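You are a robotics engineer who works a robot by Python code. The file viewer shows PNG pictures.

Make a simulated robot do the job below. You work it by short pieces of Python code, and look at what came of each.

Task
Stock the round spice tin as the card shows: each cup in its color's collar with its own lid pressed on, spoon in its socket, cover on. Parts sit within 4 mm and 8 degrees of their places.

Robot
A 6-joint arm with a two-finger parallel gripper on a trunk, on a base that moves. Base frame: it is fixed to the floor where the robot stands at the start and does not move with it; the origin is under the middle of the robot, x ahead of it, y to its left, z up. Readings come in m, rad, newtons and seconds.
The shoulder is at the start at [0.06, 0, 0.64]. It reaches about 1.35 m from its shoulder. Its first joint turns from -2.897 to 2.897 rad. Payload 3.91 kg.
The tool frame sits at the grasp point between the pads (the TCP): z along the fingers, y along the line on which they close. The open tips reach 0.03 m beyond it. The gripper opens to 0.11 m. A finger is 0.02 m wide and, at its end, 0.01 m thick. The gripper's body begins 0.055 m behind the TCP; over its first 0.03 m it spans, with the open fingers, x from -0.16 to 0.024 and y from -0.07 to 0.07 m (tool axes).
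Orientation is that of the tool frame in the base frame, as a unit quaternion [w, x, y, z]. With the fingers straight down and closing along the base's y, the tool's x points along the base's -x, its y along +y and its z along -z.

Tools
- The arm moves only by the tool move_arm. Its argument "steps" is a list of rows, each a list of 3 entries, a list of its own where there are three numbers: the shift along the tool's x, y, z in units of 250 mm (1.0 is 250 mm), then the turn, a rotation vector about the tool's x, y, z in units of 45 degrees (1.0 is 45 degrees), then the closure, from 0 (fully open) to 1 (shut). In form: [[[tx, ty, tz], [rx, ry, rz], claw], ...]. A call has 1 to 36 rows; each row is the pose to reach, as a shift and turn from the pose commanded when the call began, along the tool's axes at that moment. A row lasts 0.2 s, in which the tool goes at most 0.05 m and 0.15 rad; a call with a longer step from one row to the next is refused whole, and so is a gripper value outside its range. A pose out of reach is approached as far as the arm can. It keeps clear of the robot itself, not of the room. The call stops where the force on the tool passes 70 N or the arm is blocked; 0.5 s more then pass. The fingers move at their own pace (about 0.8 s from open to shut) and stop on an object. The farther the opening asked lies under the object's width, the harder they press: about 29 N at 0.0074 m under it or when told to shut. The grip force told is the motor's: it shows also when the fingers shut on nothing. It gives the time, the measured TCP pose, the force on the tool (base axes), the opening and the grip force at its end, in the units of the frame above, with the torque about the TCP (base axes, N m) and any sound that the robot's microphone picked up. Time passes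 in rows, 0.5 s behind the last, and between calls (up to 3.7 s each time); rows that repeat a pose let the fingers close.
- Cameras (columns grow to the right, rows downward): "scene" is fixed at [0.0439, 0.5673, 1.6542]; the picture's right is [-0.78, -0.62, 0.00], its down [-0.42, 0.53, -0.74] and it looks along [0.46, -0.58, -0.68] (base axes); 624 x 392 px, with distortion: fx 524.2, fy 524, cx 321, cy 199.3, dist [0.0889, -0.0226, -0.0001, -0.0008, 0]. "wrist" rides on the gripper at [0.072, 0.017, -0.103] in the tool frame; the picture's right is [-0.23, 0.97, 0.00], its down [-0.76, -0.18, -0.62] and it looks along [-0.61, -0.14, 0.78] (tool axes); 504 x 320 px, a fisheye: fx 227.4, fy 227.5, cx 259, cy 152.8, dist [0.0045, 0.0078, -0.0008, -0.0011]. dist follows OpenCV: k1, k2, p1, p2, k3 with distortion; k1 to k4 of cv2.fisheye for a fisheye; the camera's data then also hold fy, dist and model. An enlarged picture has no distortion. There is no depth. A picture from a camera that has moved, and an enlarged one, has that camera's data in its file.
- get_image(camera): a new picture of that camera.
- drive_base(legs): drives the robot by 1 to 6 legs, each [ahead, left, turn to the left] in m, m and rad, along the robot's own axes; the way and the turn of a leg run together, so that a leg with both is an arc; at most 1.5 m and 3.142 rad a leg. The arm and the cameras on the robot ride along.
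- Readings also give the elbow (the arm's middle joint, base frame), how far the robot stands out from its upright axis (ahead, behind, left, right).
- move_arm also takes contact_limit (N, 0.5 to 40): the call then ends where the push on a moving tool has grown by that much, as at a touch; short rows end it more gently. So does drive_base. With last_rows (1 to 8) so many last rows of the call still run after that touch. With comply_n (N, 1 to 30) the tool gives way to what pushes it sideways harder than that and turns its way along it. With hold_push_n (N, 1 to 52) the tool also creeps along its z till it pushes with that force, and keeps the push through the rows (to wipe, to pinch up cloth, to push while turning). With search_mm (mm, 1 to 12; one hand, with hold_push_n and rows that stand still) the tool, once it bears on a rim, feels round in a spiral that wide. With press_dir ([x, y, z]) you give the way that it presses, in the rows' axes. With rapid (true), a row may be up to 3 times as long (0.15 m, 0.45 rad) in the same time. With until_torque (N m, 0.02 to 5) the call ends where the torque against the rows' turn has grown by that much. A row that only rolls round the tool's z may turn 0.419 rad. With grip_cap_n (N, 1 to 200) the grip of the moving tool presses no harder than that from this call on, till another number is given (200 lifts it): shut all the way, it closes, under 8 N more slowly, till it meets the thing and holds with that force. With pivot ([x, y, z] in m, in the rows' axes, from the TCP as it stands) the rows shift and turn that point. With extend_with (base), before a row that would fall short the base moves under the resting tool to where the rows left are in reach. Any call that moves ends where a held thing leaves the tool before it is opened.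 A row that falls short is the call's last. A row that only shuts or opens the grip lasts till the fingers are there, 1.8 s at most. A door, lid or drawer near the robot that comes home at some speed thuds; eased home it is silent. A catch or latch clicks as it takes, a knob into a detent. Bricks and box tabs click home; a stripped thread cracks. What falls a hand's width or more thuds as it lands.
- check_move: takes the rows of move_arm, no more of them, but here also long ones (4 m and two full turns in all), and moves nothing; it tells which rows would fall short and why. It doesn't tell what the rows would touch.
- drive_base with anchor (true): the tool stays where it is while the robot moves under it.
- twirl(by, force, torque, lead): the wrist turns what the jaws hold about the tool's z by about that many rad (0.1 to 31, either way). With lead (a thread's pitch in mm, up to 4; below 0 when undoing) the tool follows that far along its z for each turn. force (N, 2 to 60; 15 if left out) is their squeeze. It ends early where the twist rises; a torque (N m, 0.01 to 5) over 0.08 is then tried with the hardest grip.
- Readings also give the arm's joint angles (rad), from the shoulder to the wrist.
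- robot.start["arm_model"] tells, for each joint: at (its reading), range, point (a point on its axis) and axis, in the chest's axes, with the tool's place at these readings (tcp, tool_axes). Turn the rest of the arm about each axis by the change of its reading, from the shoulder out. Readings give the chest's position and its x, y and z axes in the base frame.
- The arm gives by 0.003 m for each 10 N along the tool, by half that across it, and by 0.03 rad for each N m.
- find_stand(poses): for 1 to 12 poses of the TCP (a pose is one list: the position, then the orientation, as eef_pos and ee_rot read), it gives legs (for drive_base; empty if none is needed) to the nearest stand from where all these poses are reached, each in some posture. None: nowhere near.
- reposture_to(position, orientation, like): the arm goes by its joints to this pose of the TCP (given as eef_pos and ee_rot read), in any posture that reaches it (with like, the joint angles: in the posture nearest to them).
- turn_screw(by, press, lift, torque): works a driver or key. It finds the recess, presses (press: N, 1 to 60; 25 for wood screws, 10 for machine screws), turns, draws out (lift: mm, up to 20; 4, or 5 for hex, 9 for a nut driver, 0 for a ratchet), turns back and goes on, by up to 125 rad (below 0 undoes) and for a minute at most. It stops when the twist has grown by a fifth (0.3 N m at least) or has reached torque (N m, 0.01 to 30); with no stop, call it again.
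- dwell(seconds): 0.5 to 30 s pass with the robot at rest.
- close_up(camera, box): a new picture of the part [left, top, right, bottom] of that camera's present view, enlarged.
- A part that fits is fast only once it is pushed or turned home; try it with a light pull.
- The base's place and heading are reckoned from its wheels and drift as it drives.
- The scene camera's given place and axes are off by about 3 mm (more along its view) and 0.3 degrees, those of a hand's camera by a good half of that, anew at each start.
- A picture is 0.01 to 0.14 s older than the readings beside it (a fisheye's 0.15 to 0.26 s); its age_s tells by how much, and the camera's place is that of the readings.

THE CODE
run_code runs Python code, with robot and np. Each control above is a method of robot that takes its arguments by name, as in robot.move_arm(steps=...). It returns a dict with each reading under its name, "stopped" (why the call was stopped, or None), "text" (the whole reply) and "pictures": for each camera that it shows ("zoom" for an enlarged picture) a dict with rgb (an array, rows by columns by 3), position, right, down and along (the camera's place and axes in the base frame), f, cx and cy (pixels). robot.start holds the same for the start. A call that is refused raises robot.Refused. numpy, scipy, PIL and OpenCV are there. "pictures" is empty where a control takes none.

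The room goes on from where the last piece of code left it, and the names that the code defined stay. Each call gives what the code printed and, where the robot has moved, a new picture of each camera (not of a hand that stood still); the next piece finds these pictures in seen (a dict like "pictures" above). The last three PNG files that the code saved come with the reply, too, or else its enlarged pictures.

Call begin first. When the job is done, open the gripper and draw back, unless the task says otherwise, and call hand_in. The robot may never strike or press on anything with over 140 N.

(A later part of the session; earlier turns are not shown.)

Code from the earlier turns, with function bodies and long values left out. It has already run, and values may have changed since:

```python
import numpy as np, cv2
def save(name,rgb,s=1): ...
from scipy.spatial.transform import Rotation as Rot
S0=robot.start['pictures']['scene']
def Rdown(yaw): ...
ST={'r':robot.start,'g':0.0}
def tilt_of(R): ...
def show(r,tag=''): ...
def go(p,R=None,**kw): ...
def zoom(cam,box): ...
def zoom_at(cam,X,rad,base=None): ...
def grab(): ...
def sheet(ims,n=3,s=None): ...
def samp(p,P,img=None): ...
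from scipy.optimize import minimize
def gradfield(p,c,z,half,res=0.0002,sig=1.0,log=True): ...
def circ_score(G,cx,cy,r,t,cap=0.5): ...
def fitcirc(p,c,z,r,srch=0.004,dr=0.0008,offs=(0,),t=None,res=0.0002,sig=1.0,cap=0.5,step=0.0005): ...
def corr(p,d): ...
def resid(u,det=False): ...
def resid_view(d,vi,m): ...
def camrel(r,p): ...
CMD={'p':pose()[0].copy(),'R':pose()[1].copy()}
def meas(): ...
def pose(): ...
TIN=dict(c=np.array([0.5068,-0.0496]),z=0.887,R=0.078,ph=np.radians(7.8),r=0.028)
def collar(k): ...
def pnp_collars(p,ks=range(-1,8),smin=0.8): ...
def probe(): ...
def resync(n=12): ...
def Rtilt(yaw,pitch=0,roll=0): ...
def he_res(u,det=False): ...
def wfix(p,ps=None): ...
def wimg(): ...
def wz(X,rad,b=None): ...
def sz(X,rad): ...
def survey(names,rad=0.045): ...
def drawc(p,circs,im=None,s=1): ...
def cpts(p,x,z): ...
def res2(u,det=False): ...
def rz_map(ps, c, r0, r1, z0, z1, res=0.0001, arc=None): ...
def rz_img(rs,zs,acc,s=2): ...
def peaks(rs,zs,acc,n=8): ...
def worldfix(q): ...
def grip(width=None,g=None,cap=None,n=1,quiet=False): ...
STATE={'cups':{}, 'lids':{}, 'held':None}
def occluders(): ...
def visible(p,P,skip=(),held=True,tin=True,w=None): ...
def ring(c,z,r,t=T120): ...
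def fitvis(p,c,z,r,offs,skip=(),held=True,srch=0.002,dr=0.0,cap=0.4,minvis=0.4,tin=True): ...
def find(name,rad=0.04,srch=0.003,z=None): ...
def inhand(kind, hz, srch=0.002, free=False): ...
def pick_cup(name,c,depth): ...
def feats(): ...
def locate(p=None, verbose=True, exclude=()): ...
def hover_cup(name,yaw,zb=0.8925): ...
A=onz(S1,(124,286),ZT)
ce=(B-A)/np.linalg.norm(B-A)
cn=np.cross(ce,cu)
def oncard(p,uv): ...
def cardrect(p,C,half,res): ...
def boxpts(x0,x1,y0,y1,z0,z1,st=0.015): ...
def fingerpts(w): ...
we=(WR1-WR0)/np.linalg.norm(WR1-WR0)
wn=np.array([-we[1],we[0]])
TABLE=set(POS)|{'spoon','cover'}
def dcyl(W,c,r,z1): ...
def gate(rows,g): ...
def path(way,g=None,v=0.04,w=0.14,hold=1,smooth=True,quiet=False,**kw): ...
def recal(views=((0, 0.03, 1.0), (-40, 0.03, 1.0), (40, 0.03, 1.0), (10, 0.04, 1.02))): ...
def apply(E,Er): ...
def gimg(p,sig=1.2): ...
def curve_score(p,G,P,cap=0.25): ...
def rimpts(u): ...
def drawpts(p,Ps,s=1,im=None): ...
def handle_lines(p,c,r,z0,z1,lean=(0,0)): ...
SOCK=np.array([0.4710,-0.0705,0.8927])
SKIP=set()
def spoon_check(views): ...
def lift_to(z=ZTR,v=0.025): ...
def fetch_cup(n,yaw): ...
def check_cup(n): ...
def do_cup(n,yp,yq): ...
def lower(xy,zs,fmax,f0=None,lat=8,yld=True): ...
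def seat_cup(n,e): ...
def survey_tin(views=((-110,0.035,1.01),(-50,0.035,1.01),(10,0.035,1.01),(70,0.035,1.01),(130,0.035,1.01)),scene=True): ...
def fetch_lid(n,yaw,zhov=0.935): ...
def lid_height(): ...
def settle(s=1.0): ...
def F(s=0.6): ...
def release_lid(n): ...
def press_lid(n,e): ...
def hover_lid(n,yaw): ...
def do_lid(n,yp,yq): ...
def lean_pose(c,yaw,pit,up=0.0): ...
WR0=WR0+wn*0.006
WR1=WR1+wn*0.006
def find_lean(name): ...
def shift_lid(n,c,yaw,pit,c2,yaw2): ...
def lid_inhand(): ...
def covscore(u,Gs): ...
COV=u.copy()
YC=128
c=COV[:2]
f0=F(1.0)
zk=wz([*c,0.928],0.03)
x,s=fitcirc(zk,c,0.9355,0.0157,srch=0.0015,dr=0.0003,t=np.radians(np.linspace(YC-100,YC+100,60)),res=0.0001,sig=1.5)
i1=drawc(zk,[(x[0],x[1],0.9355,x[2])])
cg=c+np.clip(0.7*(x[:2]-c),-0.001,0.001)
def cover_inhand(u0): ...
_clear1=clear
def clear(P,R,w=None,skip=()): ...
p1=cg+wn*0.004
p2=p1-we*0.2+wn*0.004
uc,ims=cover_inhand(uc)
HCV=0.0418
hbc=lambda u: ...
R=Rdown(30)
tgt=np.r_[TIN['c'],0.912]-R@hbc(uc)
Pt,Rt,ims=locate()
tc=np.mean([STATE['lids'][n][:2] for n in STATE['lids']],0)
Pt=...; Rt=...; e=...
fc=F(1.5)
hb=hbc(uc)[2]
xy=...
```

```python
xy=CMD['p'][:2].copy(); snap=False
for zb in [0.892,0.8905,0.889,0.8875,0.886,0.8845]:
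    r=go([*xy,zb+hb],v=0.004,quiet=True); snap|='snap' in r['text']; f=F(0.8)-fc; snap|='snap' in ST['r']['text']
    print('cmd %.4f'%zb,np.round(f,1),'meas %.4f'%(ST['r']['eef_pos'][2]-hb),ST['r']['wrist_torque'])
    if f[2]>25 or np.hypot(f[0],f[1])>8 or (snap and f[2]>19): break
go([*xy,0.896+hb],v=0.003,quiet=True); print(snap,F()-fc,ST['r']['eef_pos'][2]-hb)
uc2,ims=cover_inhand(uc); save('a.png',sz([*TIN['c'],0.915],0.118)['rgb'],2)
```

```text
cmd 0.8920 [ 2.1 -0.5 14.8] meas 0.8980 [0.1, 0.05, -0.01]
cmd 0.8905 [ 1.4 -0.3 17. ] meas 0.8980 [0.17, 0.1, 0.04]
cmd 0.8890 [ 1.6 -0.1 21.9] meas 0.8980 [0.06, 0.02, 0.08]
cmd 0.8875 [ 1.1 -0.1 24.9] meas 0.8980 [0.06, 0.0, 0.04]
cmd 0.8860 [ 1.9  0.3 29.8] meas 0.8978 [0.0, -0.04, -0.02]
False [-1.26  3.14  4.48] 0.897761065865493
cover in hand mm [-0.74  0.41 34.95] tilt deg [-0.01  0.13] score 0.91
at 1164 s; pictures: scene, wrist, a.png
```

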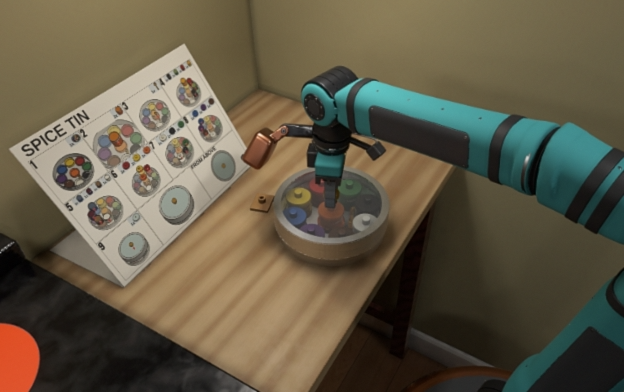

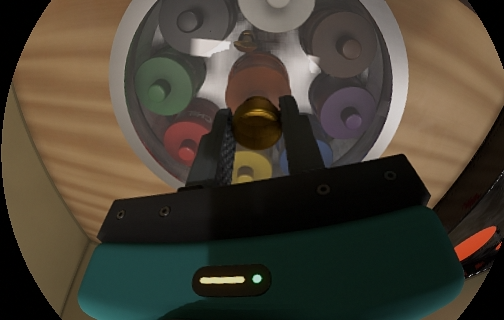

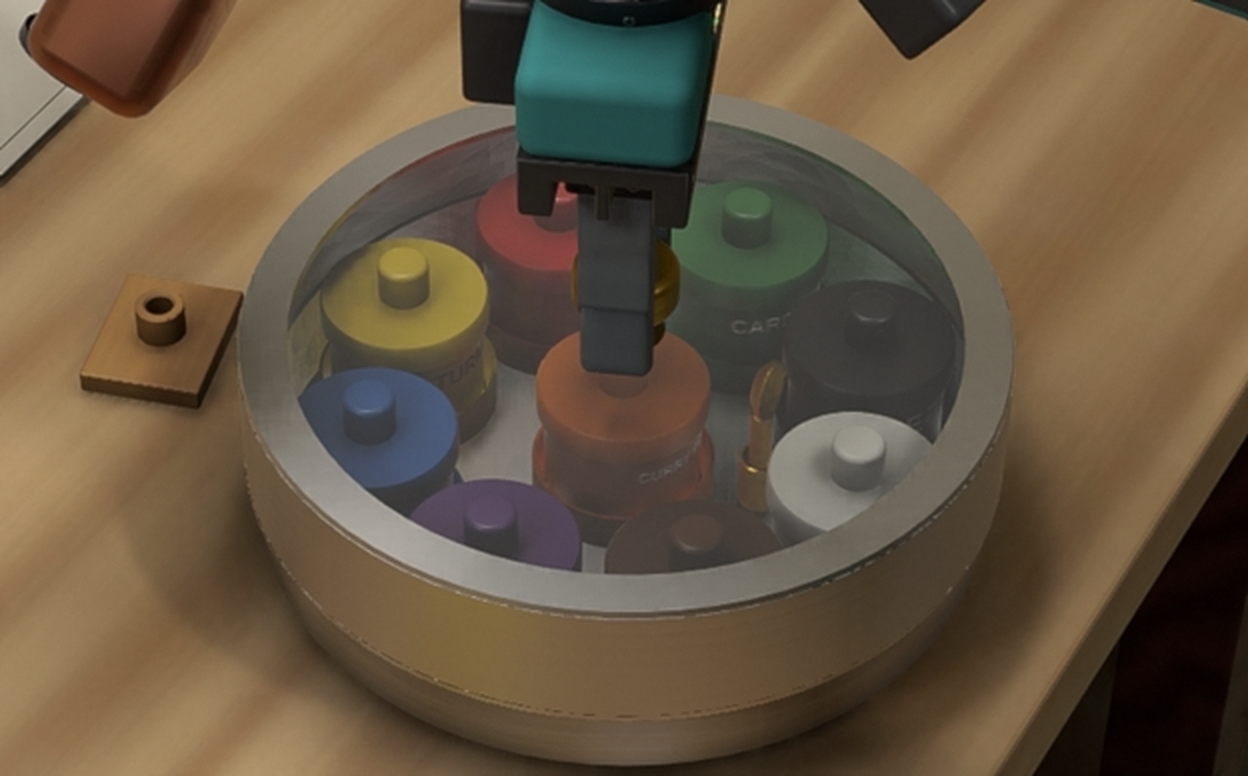

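```python
grip(0.056,n=3); settle(0.5); STATE['cover']=False
go([*xy,1.03],v=0.012,quiet=True); grip(g=0.0,n=3,quiet=True)
FV=[]
for yaw in (30,-60):
    c=TIN['c']-0.07*np.array([np.cos(np.radians(yaw)),np.sin(np.radians(yaw))]); go([*c,1.09],yaw,quiet=True); settle(); FV.append(wz([*TIN['c'],0.93],0.125))
Pt,Rt,_=locate(); vs=[wz(SOCK+[0,0,0.018],0.026)]
go([0.40,-0.15,1.12],0,quiet=True); go([0.33,-0.30,1.16],5); settle(2.0)
FV.append(sz([*TIN['c'],0.915],0.12)); vs.append(sz(SOCK+[0,0,0.018],0.03))
def cpts2(u,r):
    Rc=Rot.from_rotvec([u[3],u[4],0]).as_matrix(); return u[:3]+ring((0,0),0,r)@Rc.T
u=np.r_[TIN['c'],0.9398,0,0]; sc=np.array([1e-3,1e-3,1e-3,0.01,0.01])
for sig in (2.5,1.2):
    Gs=[gimg(p,sig) for p in FV]
    oo=minimize(lambda w:-sum(curve_score(p,G,cpts2(u+w*sc,r_),0.6/sig) for p,G in zip(FV,Gs) for r_ in(0.1007,0.1146)),np.zeros(5),method='Nelder-Mead',options=dict(initial_simplex=np.r_[np.zeros((1,5)),np.eye(5)*0.5])); u=u+oo.x*sc
print('cover off tin axis mm',(u[:2]-TIN['c'])*1000,'top z',u[2],'bottom z',u[2]-HCV,'tilt deg',np.degrees(u[3:]))
save('a.png',FV[2]['rgb'],2); save('b.png',sheet([FV[0]['rgb'],FV[1]['rgb']],2),1.5); save('c.png',spoon_check(vs))
S2=robot.get_image(camera='scene')['pictures']['scene']
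for nm,(x0,y0,x1,y1) in dict(card=(20,90,220,260),stand=(246,198,274,216)).items():
    a=cv2.cvtColor(S0['rgb'][y0:y1,x0:x1],cv2.COLOR_RGB2GRAY).astype(np.float32); b=cv2.cvtColor(S2['rgb'][y0:y1,x0:x1],cv2.COLOR_RGB2GRAY).astype(np.float32)
    print(nm,'shift px',cv2.phaseCorrelate(a,b))
```

```text
grip t1165.8 p [ 0.5066 -0.0495  0.9747] yaw29.91 tilt [-0.13 -0.39] F [-1.4, -0.1, 0.3] T [0.0, 0.0, -0.01] w 0.056 gf 0.1  
    orange [-1.57 -1.09] s0.64 v1.00;    yellow [-1.64 -1.33] s0.97 v0.82;    blue [-1.29 -1.03] s0.84 v0.96;    purple [-1.27 -1.13] s0.71 v1.00;    brown [-1.81 -0.6 ] s0.67 v1.00;    white [-1.65 -0.97] s0.98 v1.00;    black [-2.1 -1.2] s0.49 v1.00;    green [-1.92 -1.48] s0.71 v1.00;    red [-1.99 -1.42] s0.86 v1.00;
    tool offset mm [ 0.99  0.66 -0.13] mrad [ 1.6 -2.3  4.1] n 6
 t1181.0 p [ 0.3309 -0.3002  1.1614] yaw5.04 tilt [ 0.12 -0.22] F [0.5, -0.6, -0.3] T [0.04, 0.0, -0.04] w 0.11 gf 0.1  
   meas-cmd mm [ 0.9 -0.2  1.4] mrad [-3.9 -2.2  0.8]
cover off tin axis mm [-0.622  -0.2126] top z 0.9405939904353001 bottom z 0.8987939904353002 tilt deg [-0.2932  0.808 ]
bowl off mm [-2.82  4.89  4.45] faces 187.68331044934473 want 187.58179098975185 -0.8325453419605247
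card shift px ((0.005006493255876876, 0.004985187408863112), 0.9683827166027493)
stand shift px ((-0.12348935698812191, 0.1268984191786604), 1.0712282918117664)
at 1183 s; pictures: scene, wrist, a.png, b.png, c.png
```

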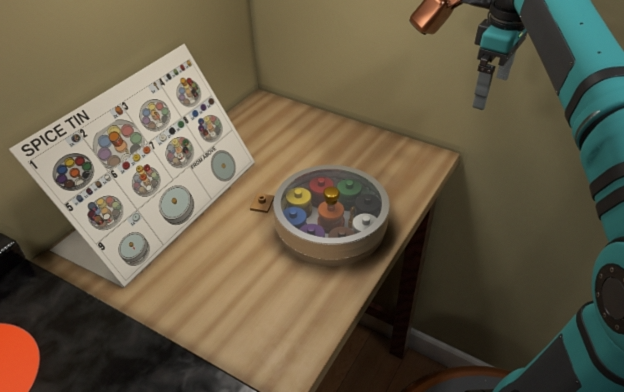

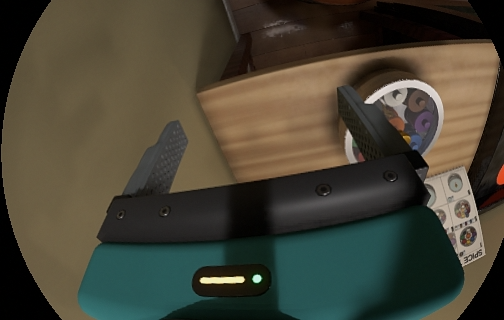

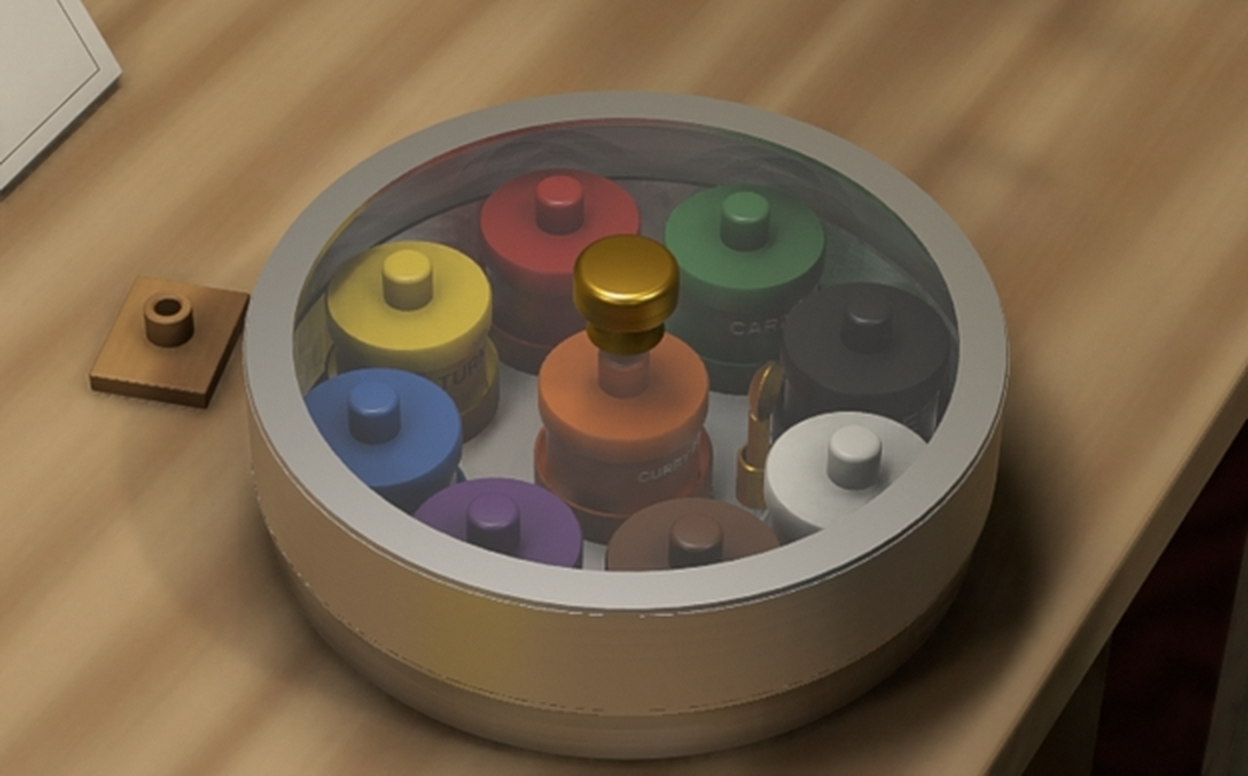

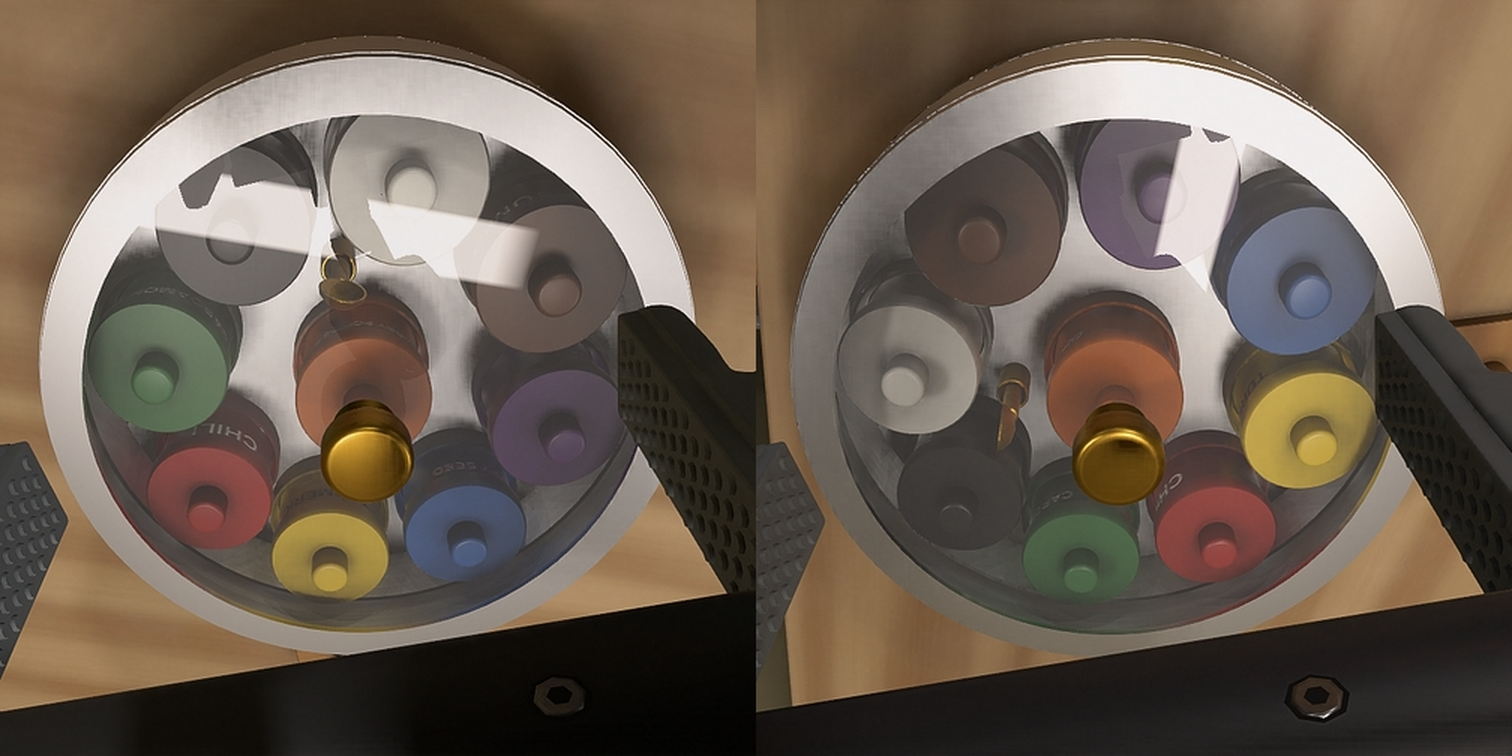

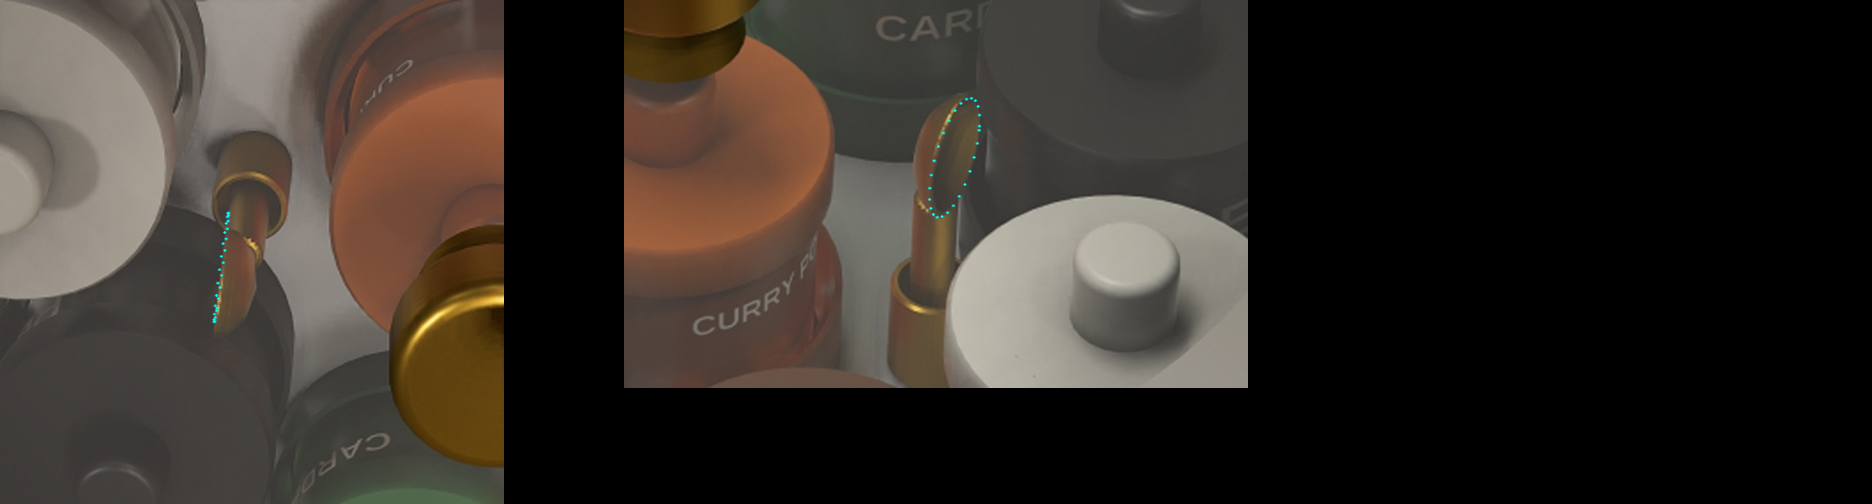

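Request:
hand_in()

```text
Handed in.
```

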